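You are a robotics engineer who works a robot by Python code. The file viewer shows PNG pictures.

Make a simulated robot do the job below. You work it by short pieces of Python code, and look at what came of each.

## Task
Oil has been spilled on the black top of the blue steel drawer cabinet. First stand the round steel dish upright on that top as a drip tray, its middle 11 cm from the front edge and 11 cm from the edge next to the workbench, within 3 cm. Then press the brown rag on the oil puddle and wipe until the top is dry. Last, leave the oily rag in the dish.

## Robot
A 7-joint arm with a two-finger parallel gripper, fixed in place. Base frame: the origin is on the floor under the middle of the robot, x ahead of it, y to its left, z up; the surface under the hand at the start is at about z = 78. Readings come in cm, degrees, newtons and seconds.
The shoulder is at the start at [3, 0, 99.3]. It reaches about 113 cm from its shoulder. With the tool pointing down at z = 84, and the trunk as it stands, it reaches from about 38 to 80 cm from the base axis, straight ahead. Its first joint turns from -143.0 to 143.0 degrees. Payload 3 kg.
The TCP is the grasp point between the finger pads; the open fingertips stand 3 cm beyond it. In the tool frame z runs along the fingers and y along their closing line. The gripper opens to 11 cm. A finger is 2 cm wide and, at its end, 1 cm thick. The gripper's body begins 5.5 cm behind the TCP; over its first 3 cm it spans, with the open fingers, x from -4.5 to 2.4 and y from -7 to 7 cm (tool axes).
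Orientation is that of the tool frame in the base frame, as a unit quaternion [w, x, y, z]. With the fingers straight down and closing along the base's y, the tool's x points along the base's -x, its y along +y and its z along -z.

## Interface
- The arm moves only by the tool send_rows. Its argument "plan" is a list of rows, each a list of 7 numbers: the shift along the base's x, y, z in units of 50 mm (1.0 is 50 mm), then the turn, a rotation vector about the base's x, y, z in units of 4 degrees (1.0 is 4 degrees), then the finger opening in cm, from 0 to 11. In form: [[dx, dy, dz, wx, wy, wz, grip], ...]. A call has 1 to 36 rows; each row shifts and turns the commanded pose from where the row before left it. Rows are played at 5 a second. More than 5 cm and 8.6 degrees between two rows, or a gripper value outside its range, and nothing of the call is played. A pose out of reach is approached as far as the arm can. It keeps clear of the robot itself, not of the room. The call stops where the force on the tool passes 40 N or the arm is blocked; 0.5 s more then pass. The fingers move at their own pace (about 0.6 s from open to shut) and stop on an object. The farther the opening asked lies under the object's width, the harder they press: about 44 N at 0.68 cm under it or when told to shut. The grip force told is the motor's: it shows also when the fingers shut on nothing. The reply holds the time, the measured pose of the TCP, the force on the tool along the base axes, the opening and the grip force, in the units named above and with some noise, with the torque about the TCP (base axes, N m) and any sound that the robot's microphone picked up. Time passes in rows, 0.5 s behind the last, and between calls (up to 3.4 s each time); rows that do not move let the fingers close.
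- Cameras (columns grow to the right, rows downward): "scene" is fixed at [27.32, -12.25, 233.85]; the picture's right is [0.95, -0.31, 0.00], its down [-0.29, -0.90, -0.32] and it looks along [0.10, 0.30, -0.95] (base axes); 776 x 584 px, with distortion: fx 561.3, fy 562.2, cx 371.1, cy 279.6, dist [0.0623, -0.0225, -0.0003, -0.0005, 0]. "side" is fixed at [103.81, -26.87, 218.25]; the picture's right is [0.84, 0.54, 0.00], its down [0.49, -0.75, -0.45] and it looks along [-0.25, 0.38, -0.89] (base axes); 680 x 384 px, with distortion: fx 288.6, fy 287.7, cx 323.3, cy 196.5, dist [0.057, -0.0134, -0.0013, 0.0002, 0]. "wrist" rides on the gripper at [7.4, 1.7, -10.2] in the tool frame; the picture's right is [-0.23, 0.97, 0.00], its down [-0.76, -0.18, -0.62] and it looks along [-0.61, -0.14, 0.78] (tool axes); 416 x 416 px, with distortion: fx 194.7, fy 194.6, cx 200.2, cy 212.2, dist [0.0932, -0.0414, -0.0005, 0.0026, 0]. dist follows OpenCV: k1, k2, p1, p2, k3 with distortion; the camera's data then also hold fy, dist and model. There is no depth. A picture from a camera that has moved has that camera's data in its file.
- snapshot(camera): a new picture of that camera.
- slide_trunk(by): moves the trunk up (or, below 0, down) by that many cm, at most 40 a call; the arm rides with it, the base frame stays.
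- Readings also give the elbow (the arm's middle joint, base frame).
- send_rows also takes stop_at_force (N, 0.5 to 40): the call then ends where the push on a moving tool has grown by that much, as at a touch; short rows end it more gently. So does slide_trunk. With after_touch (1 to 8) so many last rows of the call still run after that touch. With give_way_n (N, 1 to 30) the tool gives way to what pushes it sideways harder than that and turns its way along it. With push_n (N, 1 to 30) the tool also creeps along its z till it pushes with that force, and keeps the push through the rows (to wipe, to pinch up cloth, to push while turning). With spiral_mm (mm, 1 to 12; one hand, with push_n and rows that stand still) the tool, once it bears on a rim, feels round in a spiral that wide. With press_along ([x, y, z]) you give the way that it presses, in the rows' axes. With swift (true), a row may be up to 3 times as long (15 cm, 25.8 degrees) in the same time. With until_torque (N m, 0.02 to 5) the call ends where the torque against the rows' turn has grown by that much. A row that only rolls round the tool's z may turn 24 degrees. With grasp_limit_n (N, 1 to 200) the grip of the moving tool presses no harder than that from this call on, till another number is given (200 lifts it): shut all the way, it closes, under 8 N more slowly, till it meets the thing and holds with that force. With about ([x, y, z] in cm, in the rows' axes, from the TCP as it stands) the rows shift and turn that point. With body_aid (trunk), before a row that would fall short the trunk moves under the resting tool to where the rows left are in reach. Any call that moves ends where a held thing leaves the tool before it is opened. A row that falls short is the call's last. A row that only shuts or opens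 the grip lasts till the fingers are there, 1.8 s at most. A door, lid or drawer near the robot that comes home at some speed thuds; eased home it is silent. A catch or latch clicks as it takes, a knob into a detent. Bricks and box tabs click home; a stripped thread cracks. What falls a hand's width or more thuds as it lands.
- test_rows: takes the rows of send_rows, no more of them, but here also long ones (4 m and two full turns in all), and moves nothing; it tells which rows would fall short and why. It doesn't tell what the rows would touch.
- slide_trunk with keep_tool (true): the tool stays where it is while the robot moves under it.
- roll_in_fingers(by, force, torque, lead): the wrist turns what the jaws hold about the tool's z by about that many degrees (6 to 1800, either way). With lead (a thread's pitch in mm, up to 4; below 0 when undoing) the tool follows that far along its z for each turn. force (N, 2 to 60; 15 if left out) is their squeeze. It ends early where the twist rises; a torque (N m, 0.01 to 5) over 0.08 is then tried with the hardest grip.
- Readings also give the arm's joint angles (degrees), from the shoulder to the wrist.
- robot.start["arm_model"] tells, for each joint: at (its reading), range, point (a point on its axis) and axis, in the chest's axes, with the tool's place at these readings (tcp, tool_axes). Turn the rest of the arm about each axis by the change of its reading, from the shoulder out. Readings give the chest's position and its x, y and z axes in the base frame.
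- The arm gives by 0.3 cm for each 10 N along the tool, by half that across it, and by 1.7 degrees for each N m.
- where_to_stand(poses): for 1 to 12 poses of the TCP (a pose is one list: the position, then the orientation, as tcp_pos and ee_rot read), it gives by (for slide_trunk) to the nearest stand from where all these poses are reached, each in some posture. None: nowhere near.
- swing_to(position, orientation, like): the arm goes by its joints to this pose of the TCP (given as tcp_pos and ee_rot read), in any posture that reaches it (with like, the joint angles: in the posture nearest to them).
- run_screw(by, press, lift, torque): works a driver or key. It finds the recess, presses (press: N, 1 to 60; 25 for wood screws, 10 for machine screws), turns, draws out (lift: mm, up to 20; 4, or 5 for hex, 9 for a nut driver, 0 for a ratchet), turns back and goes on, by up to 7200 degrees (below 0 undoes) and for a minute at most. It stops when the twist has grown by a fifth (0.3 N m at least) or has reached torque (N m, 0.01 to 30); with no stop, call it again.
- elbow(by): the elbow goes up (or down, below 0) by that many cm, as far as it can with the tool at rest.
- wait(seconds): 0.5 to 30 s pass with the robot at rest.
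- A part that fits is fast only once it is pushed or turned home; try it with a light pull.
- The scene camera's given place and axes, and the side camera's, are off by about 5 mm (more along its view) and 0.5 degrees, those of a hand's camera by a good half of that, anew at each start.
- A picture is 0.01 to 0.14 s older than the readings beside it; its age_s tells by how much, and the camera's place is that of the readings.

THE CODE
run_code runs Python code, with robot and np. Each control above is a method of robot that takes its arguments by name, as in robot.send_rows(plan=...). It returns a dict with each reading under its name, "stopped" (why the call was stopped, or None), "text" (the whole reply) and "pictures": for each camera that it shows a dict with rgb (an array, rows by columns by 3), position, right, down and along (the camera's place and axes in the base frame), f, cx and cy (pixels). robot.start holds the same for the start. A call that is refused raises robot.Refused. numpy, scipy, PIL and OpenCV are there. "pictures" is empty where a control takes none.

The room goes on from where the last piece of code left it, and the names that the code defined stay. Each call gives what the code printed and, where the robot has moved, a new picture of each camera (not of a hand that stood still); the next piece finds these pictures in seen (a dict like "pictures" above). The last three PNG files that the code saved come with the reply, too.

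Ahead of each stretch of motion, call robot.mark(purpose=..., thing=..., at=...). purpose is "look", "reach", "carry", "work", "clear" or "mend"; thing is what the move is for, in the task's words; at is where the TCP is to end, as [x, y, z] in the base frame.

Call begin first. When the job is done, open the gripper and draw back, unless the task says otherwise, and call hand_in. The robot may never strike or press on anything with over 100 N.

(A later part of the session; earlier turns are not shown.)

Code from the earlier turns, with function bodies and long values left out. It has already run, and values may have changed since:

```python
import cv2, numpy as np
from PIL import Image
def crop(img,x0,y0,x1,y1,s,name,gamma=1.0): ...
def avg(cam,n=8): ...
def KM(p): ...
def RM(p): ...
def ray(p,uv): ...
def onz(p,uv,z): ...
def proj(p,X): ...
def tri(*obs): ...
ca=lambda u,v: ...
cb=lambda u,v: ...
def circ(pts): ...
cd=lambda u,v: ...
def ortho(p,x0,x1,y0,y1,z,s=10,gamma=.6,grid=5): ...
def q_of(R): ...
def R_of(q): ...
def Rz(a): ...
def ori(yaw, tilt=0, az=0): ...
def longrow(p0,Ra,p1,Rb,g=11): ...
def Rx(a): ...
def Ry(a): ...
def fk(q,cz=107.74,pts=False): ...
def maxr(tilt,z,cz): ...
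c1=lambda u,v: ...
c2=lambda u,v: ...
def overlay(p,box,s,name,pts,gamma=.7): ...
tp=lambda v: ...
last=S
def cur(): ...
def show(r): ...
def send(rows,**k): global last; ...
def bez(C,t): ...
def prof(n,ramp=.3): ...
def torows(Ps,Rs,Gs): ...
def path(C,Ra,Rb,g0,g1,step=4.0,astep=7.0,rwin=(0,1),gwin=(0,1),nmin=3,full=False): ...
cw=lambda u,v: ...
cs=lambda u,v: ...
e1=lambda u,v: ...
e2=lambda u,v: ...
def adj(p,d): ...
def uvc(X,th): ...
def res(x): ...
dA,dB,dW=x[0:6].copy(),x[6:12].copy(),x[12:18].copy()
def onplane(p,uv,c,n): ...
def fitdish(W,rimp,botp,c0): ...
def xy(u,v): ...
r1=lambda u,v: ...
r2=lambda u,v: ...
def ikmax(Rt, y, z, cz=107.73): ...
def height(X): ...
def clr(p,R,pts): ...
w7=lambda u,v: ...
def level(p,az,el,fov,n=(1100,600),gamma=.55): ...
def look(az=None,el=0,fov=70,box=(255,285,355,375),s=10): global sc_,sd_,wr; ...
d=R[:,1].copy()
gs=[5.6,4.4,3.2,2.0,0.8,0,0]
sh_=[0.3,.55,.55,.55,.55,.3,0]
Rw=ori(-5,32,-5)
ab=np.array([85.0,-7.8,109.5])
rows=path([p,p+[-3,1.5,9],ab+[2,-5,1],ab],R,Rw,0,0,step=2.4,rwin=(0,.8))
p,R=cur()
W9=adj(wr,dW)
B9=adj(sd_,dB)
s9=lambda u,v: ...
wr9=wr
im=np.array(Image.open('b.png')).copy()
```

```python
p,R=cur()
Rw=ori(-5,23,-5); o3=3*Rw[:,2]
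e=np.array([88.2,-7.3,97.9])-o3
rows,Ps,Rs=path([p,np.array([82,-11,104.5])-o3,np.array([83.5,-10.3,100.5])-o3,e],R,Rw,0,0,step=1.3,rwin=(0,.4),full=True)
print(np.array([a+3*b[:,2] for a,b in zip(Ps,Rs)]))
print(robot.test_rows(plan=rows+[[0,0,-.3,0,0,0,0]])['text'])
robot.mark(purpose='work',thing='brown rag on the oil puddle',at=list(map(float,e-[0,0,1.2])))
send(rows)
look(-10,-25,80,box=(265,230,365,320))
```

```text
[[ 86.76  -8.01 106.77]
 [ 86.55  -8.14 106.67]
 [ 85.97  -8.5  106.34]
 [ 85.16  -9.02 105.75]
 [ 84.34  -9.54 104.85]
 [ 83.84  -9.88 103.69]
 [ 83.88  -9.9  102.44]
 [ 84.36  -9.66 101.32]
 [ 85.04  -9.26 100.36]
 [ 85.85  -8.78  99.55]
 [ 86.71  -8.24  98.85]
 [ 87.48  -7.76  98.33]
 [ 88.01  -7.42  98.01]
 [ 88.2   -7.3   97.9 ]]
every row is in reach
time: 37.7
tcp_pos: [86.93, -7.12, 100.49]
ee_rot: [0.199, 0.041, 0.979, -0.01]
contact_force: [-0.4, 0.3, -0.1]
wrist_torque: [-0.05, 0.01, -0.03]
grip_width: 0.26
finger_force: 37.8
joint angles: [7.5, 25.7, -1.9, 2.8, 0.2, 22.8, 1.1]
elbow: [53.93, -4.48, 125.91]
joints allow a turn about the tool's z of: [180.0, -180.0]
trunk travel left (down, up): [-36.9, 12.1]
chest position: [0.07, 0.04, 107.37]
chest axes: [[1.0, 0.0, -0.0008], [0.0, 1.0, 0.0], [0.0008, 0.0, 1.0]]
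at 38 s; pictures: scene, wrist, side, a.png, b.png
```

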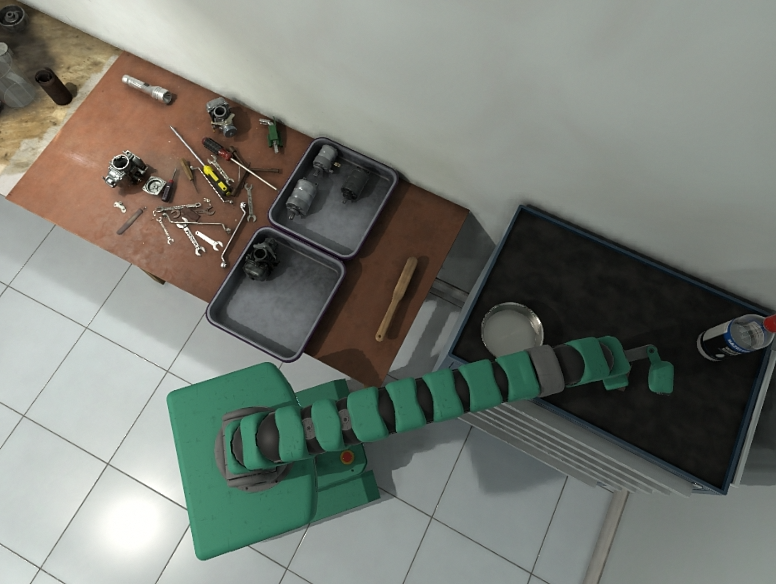

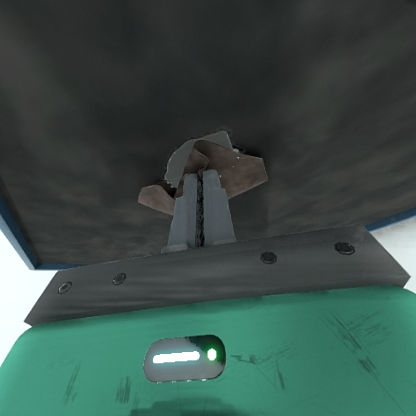

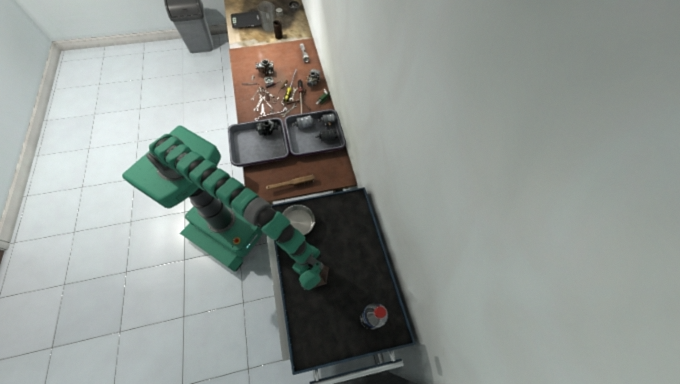

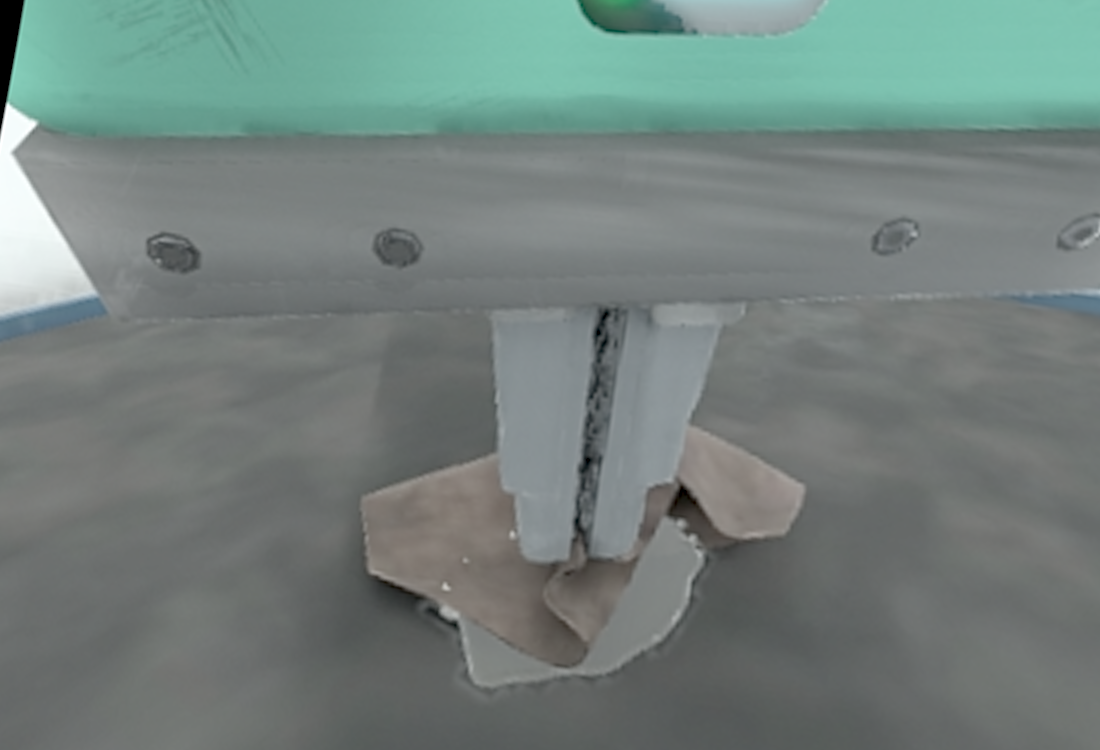

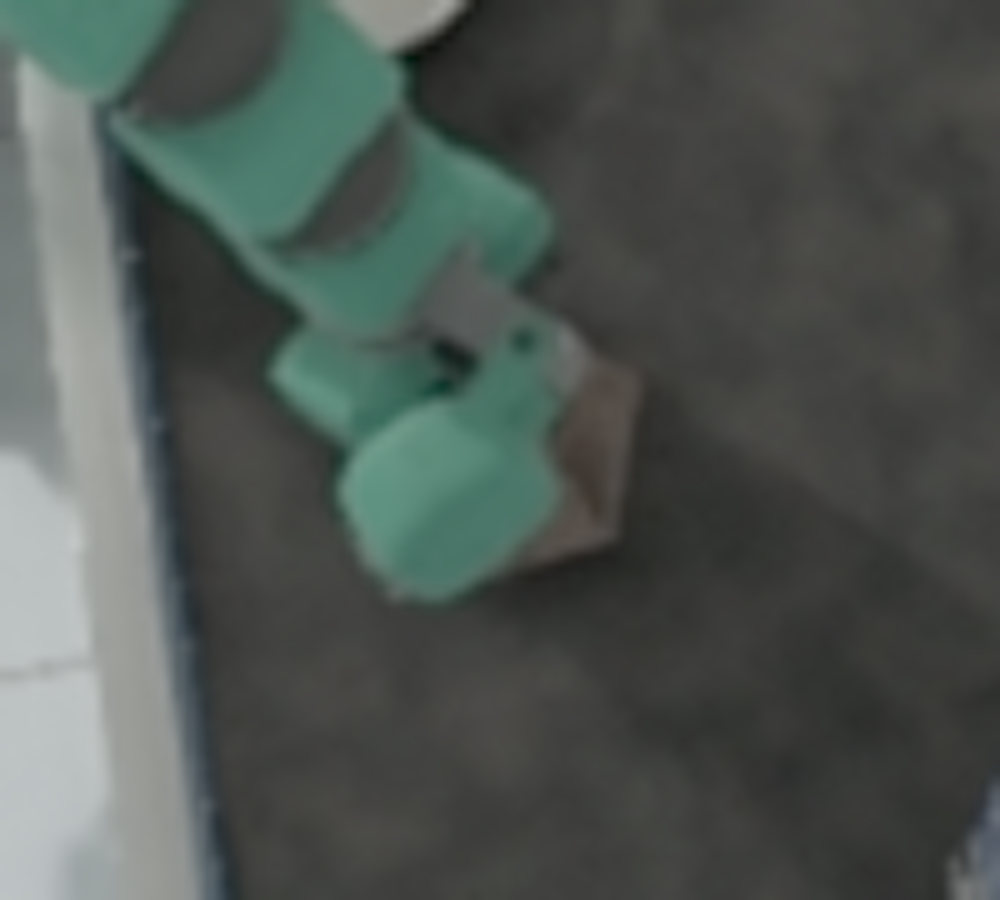

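```python
send([[0,0,-.06,0,0,0,0]]+[[0,0,0,0,0,0,0]]*5,push_n=7,press_along=[0,0,-1])
look(-10,-40,70,box=(265,230,365,320))
Image.fromarray(ortho(adj(wr,dW),76,102,-20,4,96.05,36)).save('c.png')
```

```text
time: 39.0
tcp_pos: [86.9, -7.16, 99.47]
ee_rot: [0.201, 0.041, 0.979, -0.009]
contact_force: [0.5, 1.7, 6.3]
mean force: [0.54, 0.48, 2.9]
wrist_torque: [-0.01, -0.05, 0.01]
grip_width: 0.26
finger_force: 37.9
joint angles: [7.5, 25.8, -1.9, 3.3, 0.3, 22.1, 1.1]
elbow: [54.23, -4.76, 125.65]
joints allow a turn about the tool's z of: [180.0, -180.0]
trunk travel left (down, up): [-36.9, 12.1]
chest position: [0.04, 0.04, 107.38]
chest axes: [[1.0, 0.0, -0.0006], [0.0, 1.0, -0.0001], [0.0006, 0.0001, 1.0]]
at 39 s; pictures: scene, wrist, side, a.png, b.png, c.png
```

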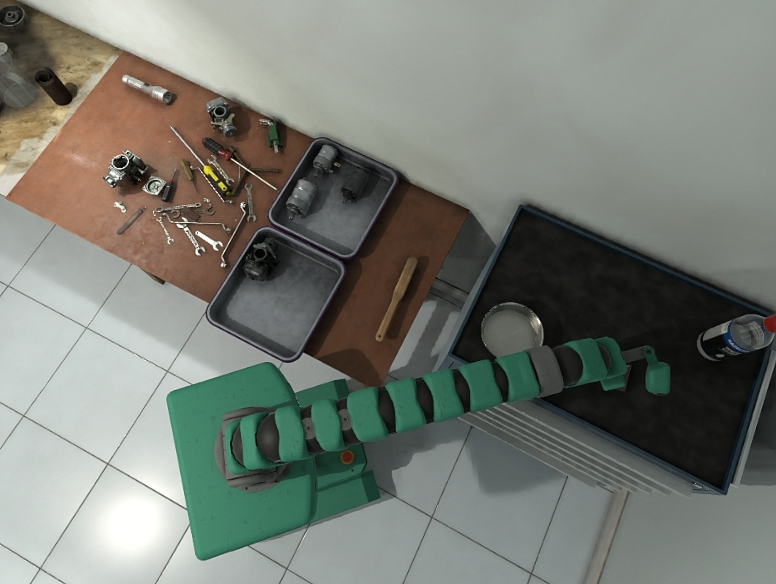

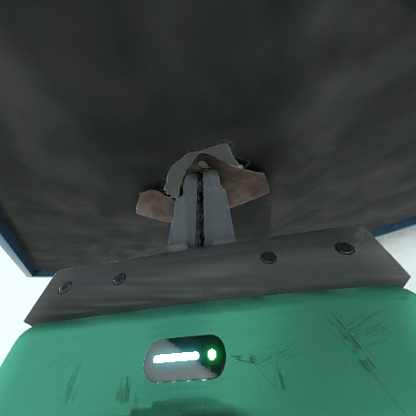

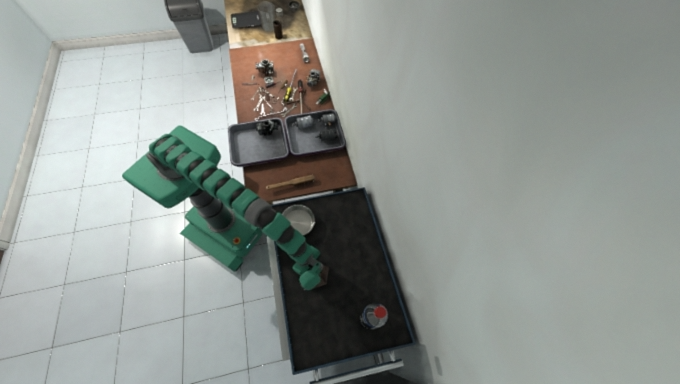

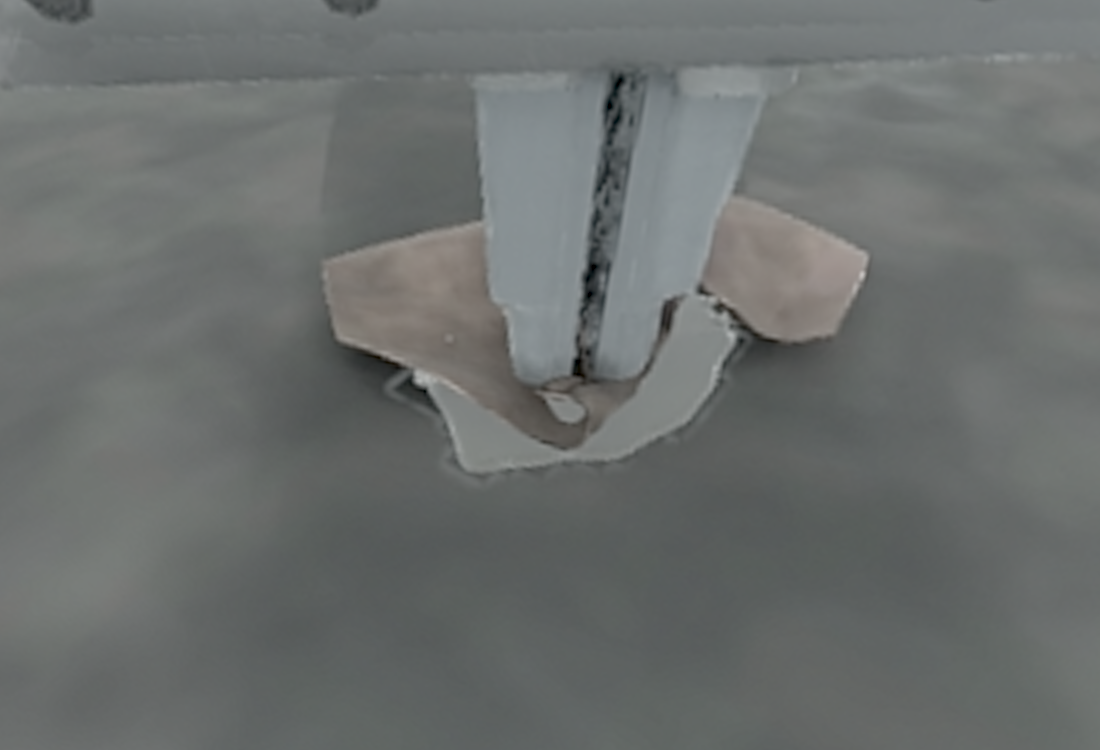

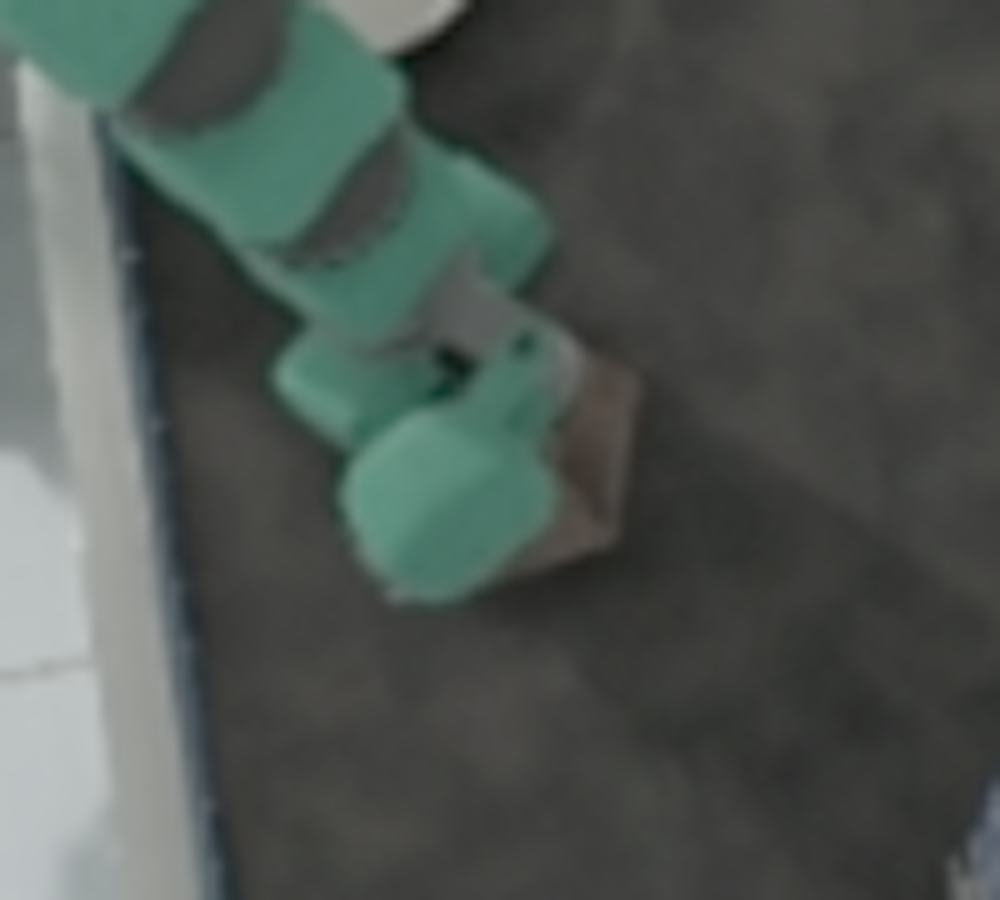

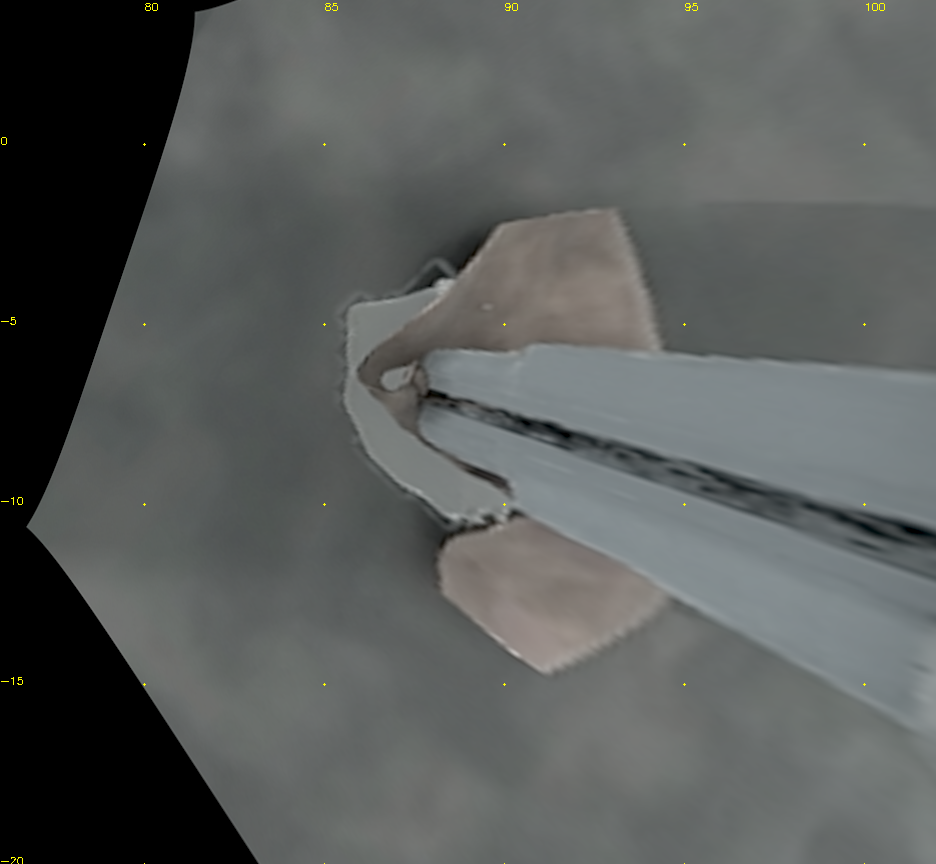

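```python
def wipe_rows(XY,t0,t1,step=.9,frac=.3):
    XY=np.array(XY); L=np.r_[0,np.cumsum(np.linalg.norm(np.diff(XY,axis=0),axis=1))]
    n=min(36,int(np.ceil(L[-1]/step))+2); s=prof(n,2/n)
    Rs=[ori(-5,t0+(t1-t0)*min(1,x/frac),-5) for x in s]
    Ps=[np.array([np.interp(x*L[-1],L,XY[:,0]),np.interp(x*L[-1],L,XY[:,1]),96.4])-Rr@np.array([.7,0,3]) for x,Rr in zip(s,Rs)]
    print('len',L[-1],n); return torows(Ps,Rs,np.zeros(n+1)),Ps[-1]
p,R=cur(); t=(p+R@np.array([.7,0,3]))[:2]; print(t)
a=np.linspace(0,1,400); ang=np.pi+a*5*np.pi; rad=2.9*np.minimum(1,(a/.6))**.6
cen=t+np.outer(np.minimum(1,a*2),np.array([87.9,-7.3])-t)
XY=cen+np.c_[rad*np.cos(ang),1.08*rad*np.sin(ang)]
rows,e=wipe_rows(XY,23,30)
print(robot.test_rows(plan=rows)['text'])
robot.mark(purpose='work',thing='wipe the oil puddle with the brown rag',at=list(map(float,e)))
send(rows,push_n=7,press_along=[0,0,-1])
look(-10,-40,70,box=(265,230,365,320))
Image.fromarray(ortho(adj(wr,dW),76,102,-20,4,96.05,36)).save('c.png')
```

```text
[87.44 -7.21]
len 37.444155236166175 36
every row is in reach
time: 46.6
tcp_pos: [89.96, -7.4, 99.21]
ee_rot: [0.262, 0.042, 0.964, -0.013]
contact_force: [0.2, -4.3, 9.0]
wrist_torque: [-0.12, -0.04, -0.09]
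grip_width: 0.26
finger_force: 37.7
joint angles: [5.1, 26.4, -0.2, 3.2, -0.4, 19.2, 0.7]
elbow: [54.6, -4.18, 123.81]
joints allow a turn about the tool's z of: [180.0, -180.0]
trunk travel left (down, up): [-36.9, 12.1]
chest position: [0.07, -0.1, 107.41]
chest axes: [[1.0, 0.0, -0.0002], [0.0, 1.0, 0.0001], [0.0002, -0.0001, 1.0]]
at 47 s; pictures: scene, wrist, side, a.png, b.png, c.png
```

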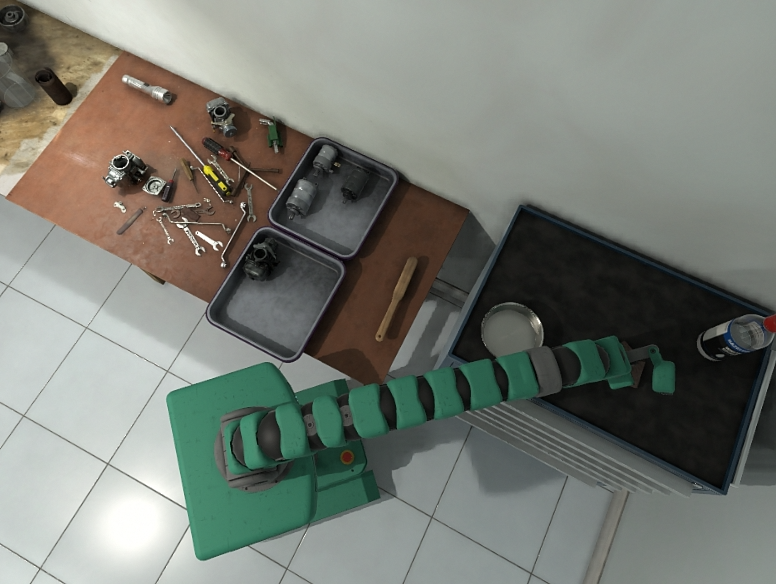

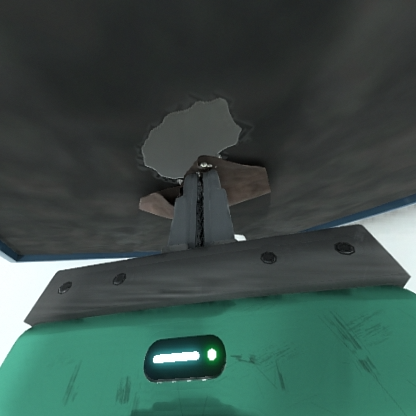

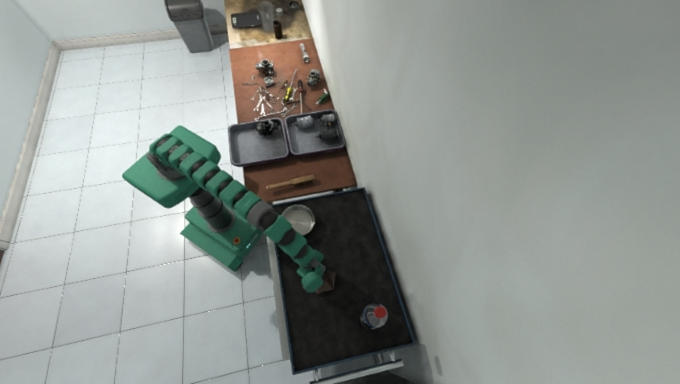

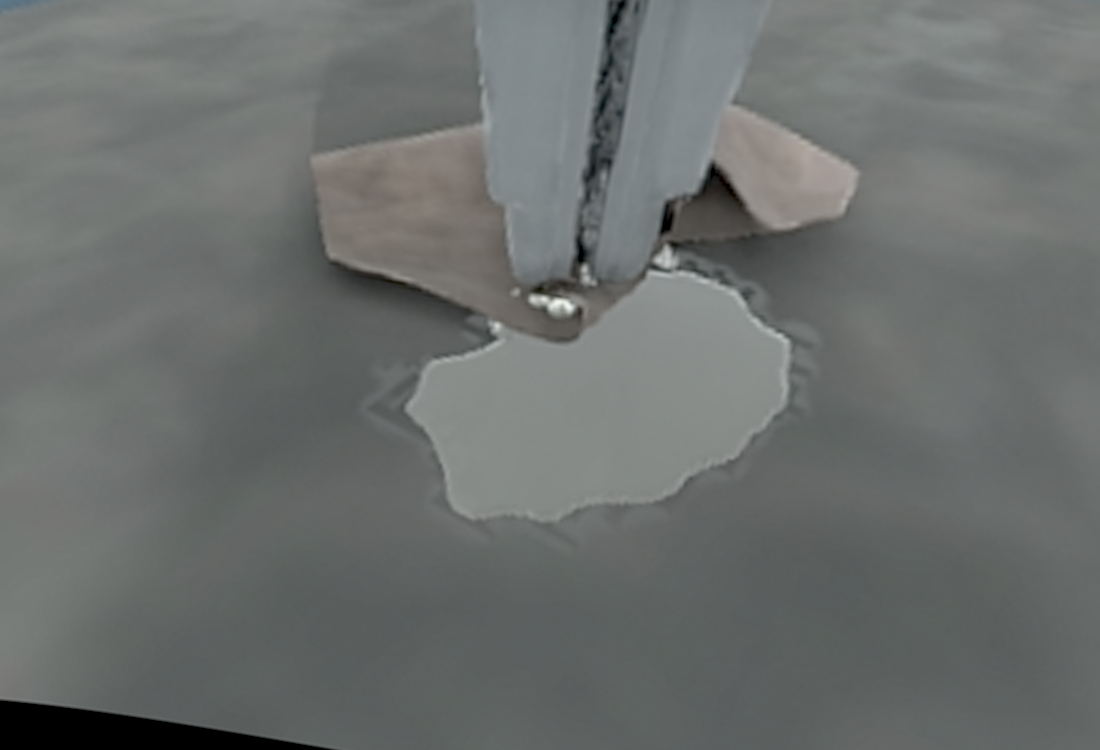

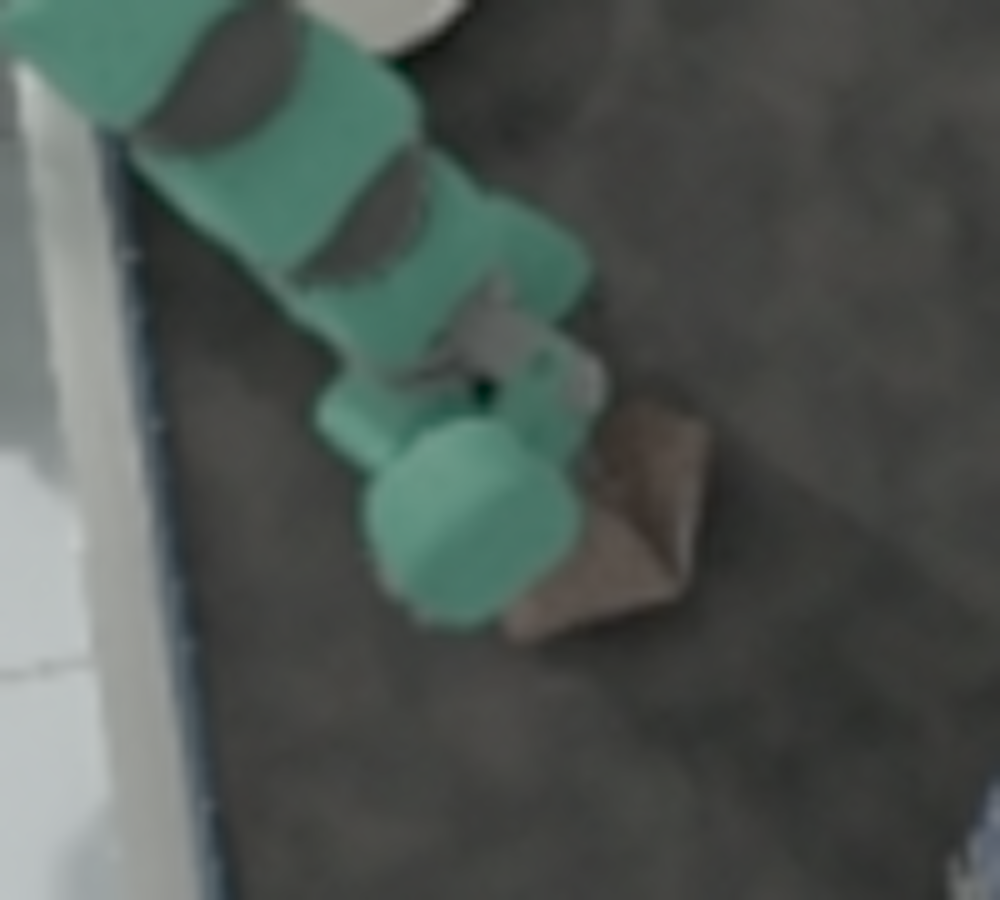

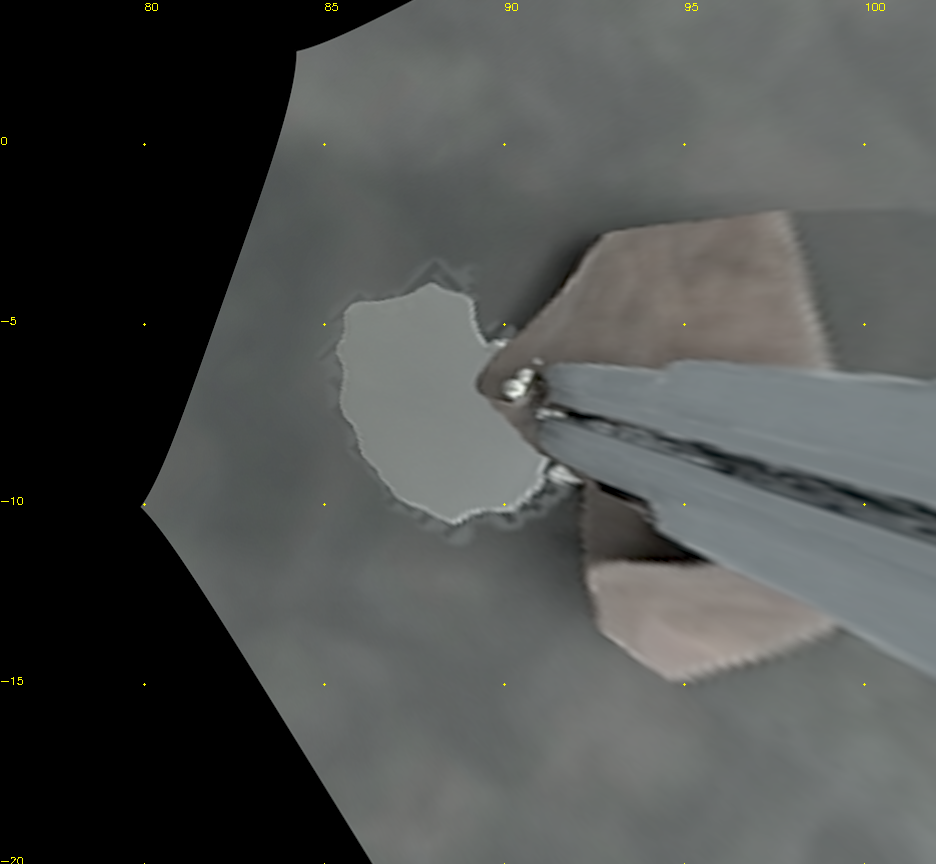

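```python
wr10=avg('wrist',12)
crop(wr10['rgb'],125,80,285,230,7,'a.png',.6)
crop(wr9['rgb'],140,45,270,200,6,'b.png',.6)
def px(p,u,v,r=3): return p['rgb'][v-r:v+r+1,u-r:u+r+1].mean((0,1))
print('before pud',px(wr9,198,90),'mat',px(wr9,160,80),px(wr9,240,75),'rag',px(wr9,228,155))
print('now pud',px(wr10,185,130),'mat',px(wr10,130,120),px(wr10,260,110),'rag',px(wr10,245,182))
```

```text
before pud [43.19 46.23 43.95] mat [24.37 27.07 25.71] [22.   23.99 23.48] rag [42.22 37.4  33.56]
now pud [79.72 85.03 81.41] mat [46.37 48.71 47.26] [43.1  45.32 43.94] rag [73.48 66.33 59.79]
at 47 s; pictures: a.png, b.png
```

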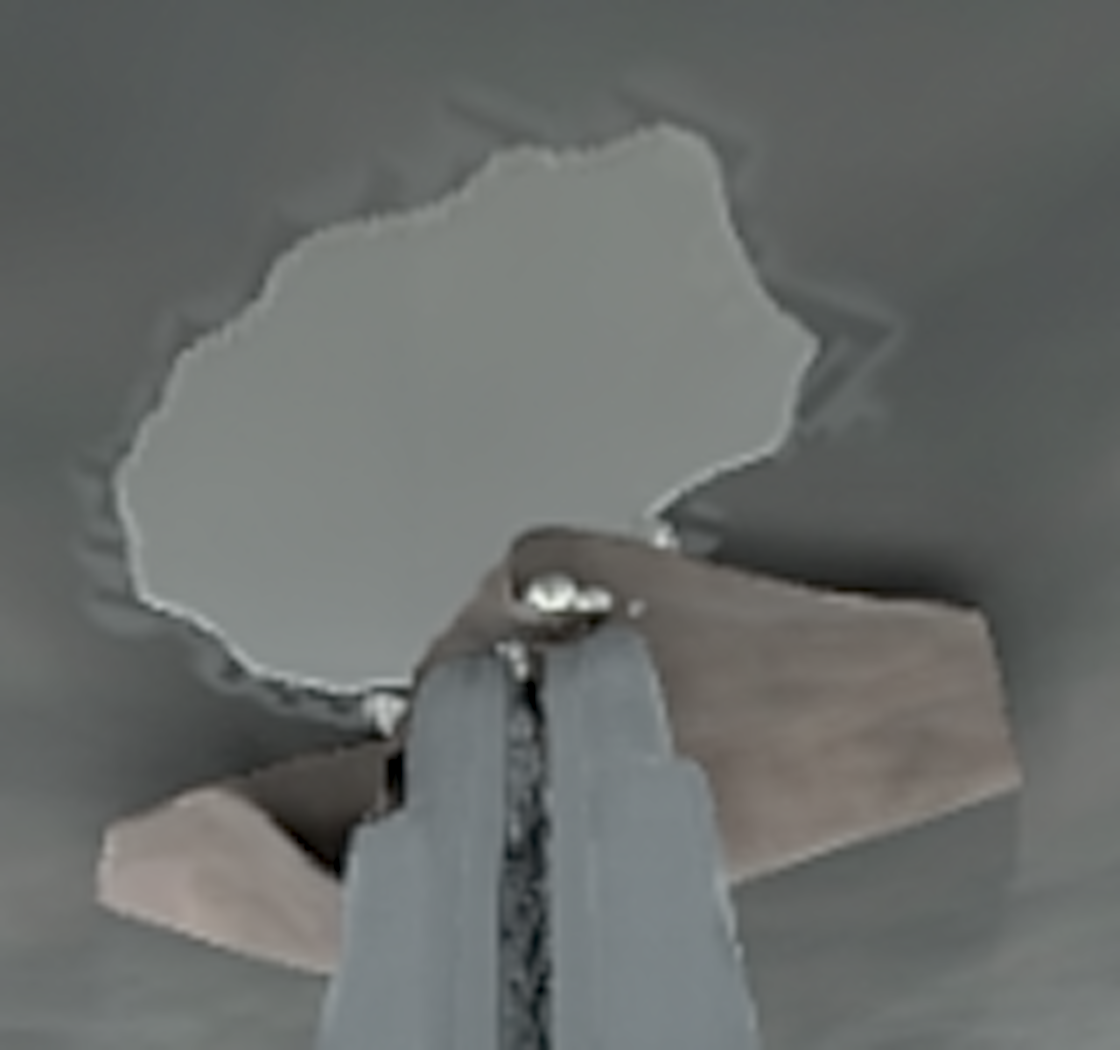

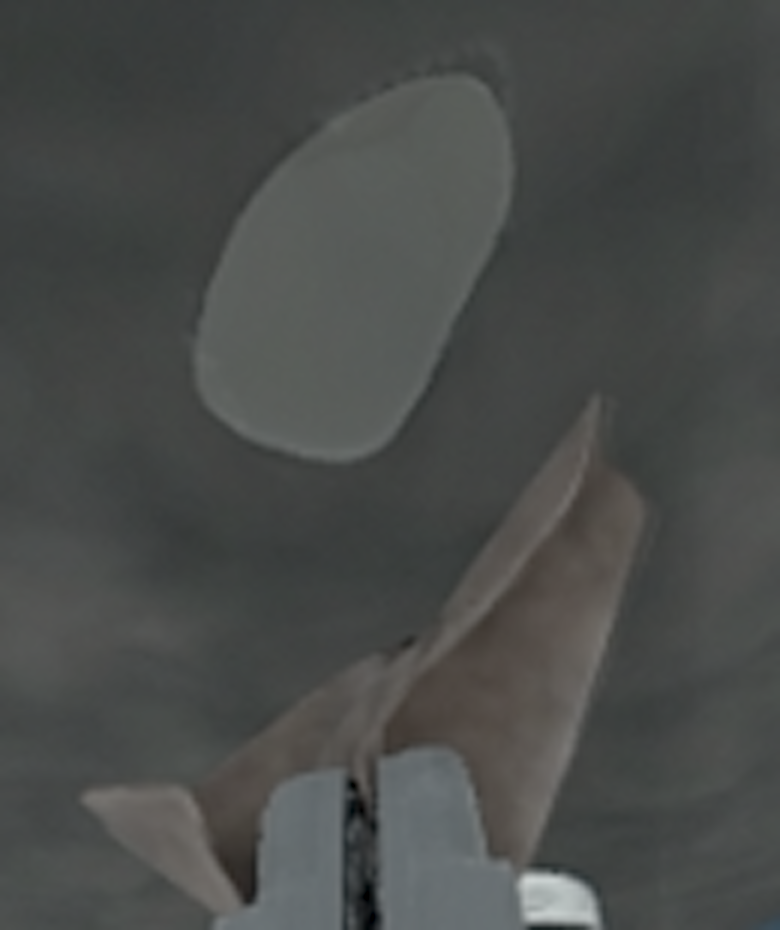

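```python
p,R=cur(); t=(p+R@np.array([.7,0,3]))[:2]; print(t)
a=np.linspace(0,1,400)
XY=np.c_[t[0]+(82.0-t[0])*a, t[1]+3.3*np.sin(a*6*np.pi)]
rows,e=wipe_rows(XY,30,30)
robot.mark(purpose='work',thing='wipe the oil puddle with the brown rag',at=list(map(float,e)))
send(rows,push_n=10,press_along=[0,0,-1])
wrA=avg('wrist',4); sdA=avg('side',6)
XY=np.c_[82+(91.5-82)*a, t[1]+3.0*np.sin(a*6*np.pi)]
rows,e=wipe_rows(XY,30,32)
robot.mark(purpose='work',thing='wipe the oil puddle with the brown rag',at=list(map(float,e)))
if not last['stopped']: send(rows,push_n=10,press_along=[0,0,-1])
wr11=avg('wrist',8)
crop(wrA['rgb'],105,80,305,240,5,'a.png',.6)
crop(wr11['rgb'],105,70,305,230,5,'b.png',.6)
Image.fromarray(ortho(adj(wr11,dW),76,102,-20,4,96.05,36)).save('c.png')
```

```text
[90.87 -7.49]
len 41.137682028285774 36
time: 54.2
tcp_pos: [81.31, -7.2, 99.25]
ee_rot: [0.262, 0.043, 0.964, -0.013]
contact_force: [0.6, -3.6, 8.4]
wrist_torque: [-0.1, -0.07, 0.01]
grip_width: 0.26
finger_force: 37.6
joint angles: [5.2, 19.3, 0.0, 14.9, -0.1, 10.7, -0.2]
elbow: [49.1, -4.29, 132.38]
joints allow a turn about the tool's z of: [170.0, -170.0]
trunk travel left (down, up): [-36.9, 12.1]
chest position: [0.07, -0.09, 107.4]
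chest axes: [[1.0, 0.0, -0.0003], [0.0, 1.0, 0.0], [0.0003, 0.0, 1.0]]
len 37.85694200324368 36
time: 61.8
tcp_pos: [90.61, -7.28, 99.3]
ee_rot: [0.279, 0.042, 0.959, -0.014]
contact_force: [0.1, -4.0, 11.2]
wrist_torque: [-0.14, -0.07, -0.08]
grip_width: 0.26
finger_force: 37.2
joint angles: [4.5, 26.4, 0.1, 3.5, -0.5, 18.2, 0.4]
elbow: [54.55, -4.11, 124.04]
joints allow a turn about the tool's z of: [180.0, -180.0]
trunk travel left (down, up): [-36.9, 12.1]
chest position: [0.05, -0.1, 107.41]
chest axes: [[1.0, 0.0, 0.0], [0.0, 1.0, 0.0001], [0.0, -0.0001, 1.0]]
at 62 s; pictures: scene, wrist, side, a.png, b.png, c.png
```

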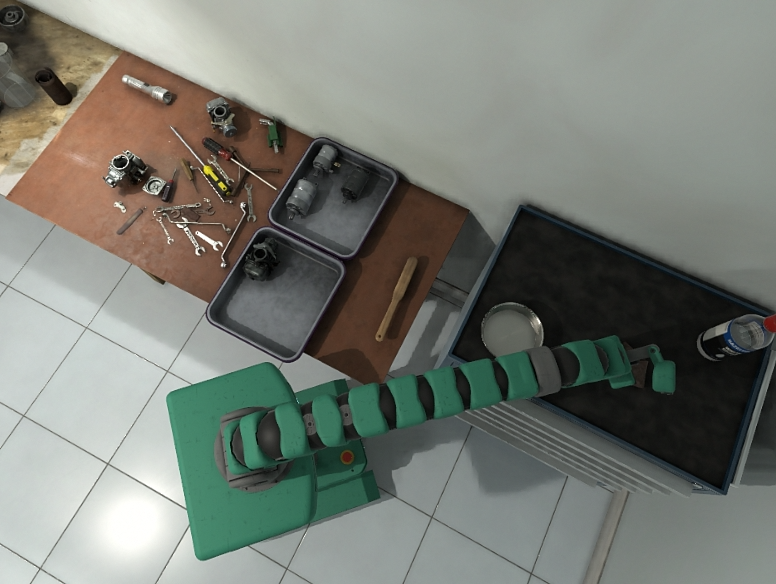

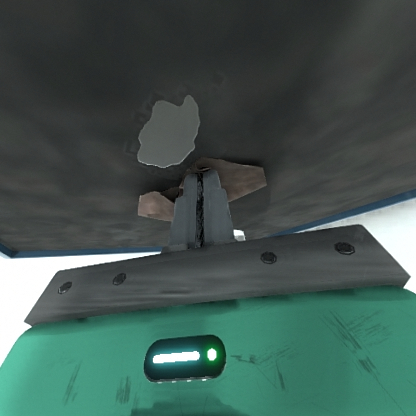

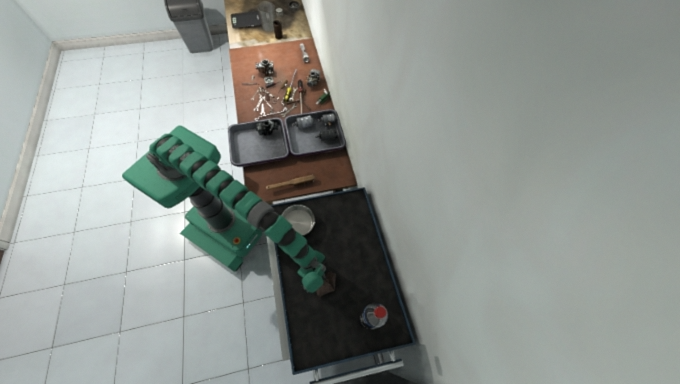

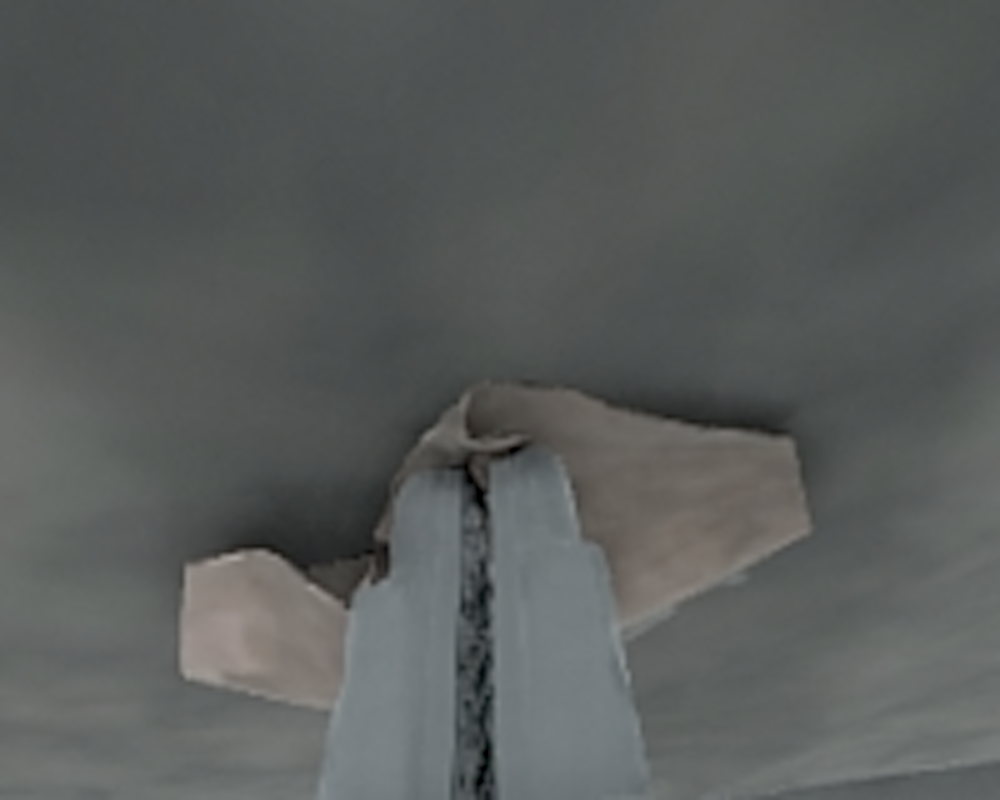

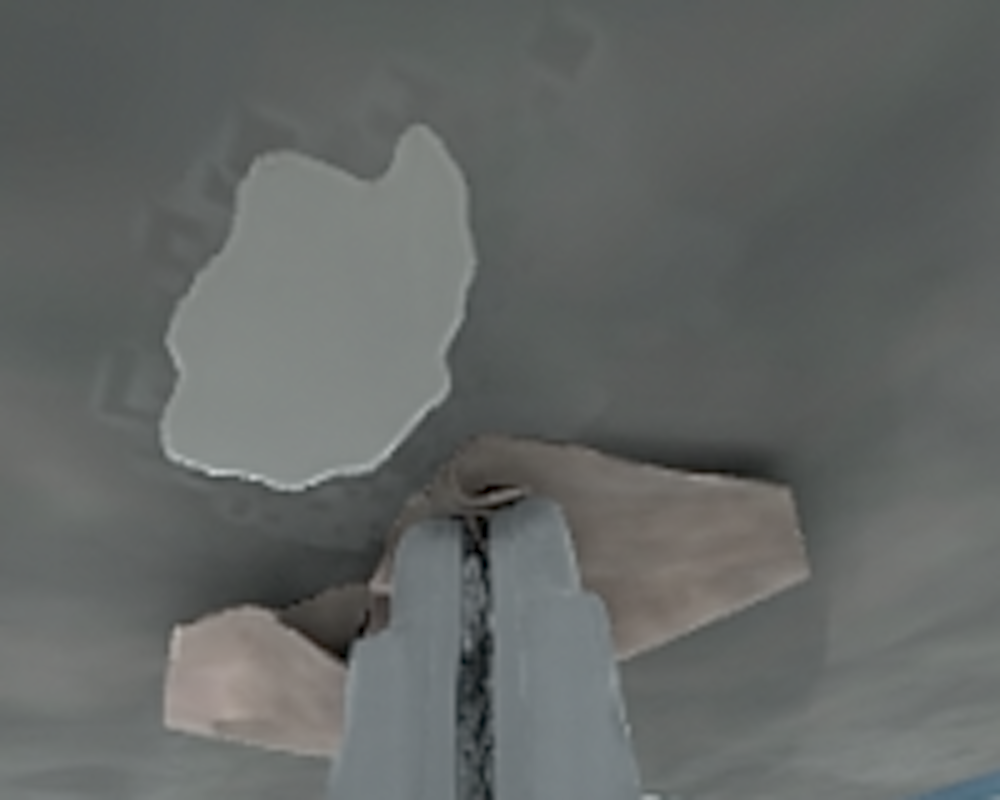

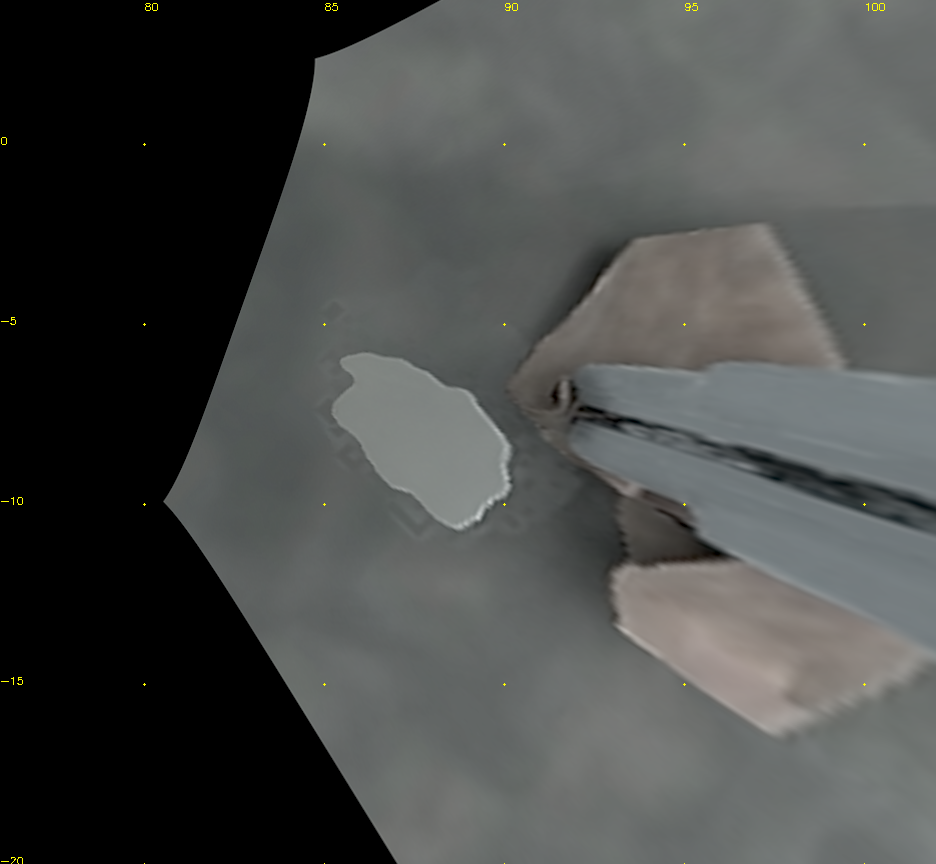

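```python
from scipy.interpolate import CubicSpline
def spl(W):
    W=np.array(W,float); s=np.r_[0,np.cumsum(np.linalg.norm(np.diff(W,axis=0),axis=1)**.5)]
    return CubicSpline(s,W,bc_type='natural')(np.linspace(0,s[-1],500))
p,R=cur(); t=(p+R@np.array([.7,0,3]))[:2]
XY=spl([t,(88.5,-8.6),(85.5,-7.3),(83.8,-8.3),(85,-11),(87.5,-12.3),(88.3,-10.5),(86,-8.4),(84,-8.8),(84.8,-11),(87,-11.8),(87.3,-10),(85,-8.8),(85.3,-10.3),(88,-11),(91.3,-10.5)])
rows,e=wipe_rows(XY,32,32)
print(robot.test_rows(plan=rows)['text'])
robot.mark(purpose='work',thing='wipe the oil puddle with the brown rag',at=list(map(float,e)))
send(rows,push_n=10,press_along=[0,0,-1])
wr12=avg('wrist',8)
crop(wr12['rgb'],105,60,305,230,5,'b.png',.6)
Image.fromarray(ortho(adj(wr12,dW),76,102,-20,4,96.05,36)).save('c.png')
```

```text
len 40.064635114263126 36
every row is in reach
time: 69.3
tcp_pos: [90.08, -10.41, 99.27]
ee_rot: [0.274, 0.04, 0.961, -0.012]
contact_force: [-3.6, 0.0, 10.2]
wrist_torque: [-0.02, 0.04, 0.02]
grip_width: 0.26
finger_force: 36.9
joint angles: [3.8, 26.5, 2.2, 3.3, 1.3, 18.5, -4.1]
elbow: [54.41, -6.01, 123.83]
joints allow a turn about the tool's z of: [180.0, -170.0]
trunk travel left (down, up): [-36.9, 12.1]
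chest position: [-0.06, 0.07, 107.41]
chest axes: [[1.0, 0.0, 0.0003], [0.0, 1.0, 0.0], [-0.0003, 0.0, 1.0]]
at 69 s; pictures: scene, wrist, side, b.png, c.png
```

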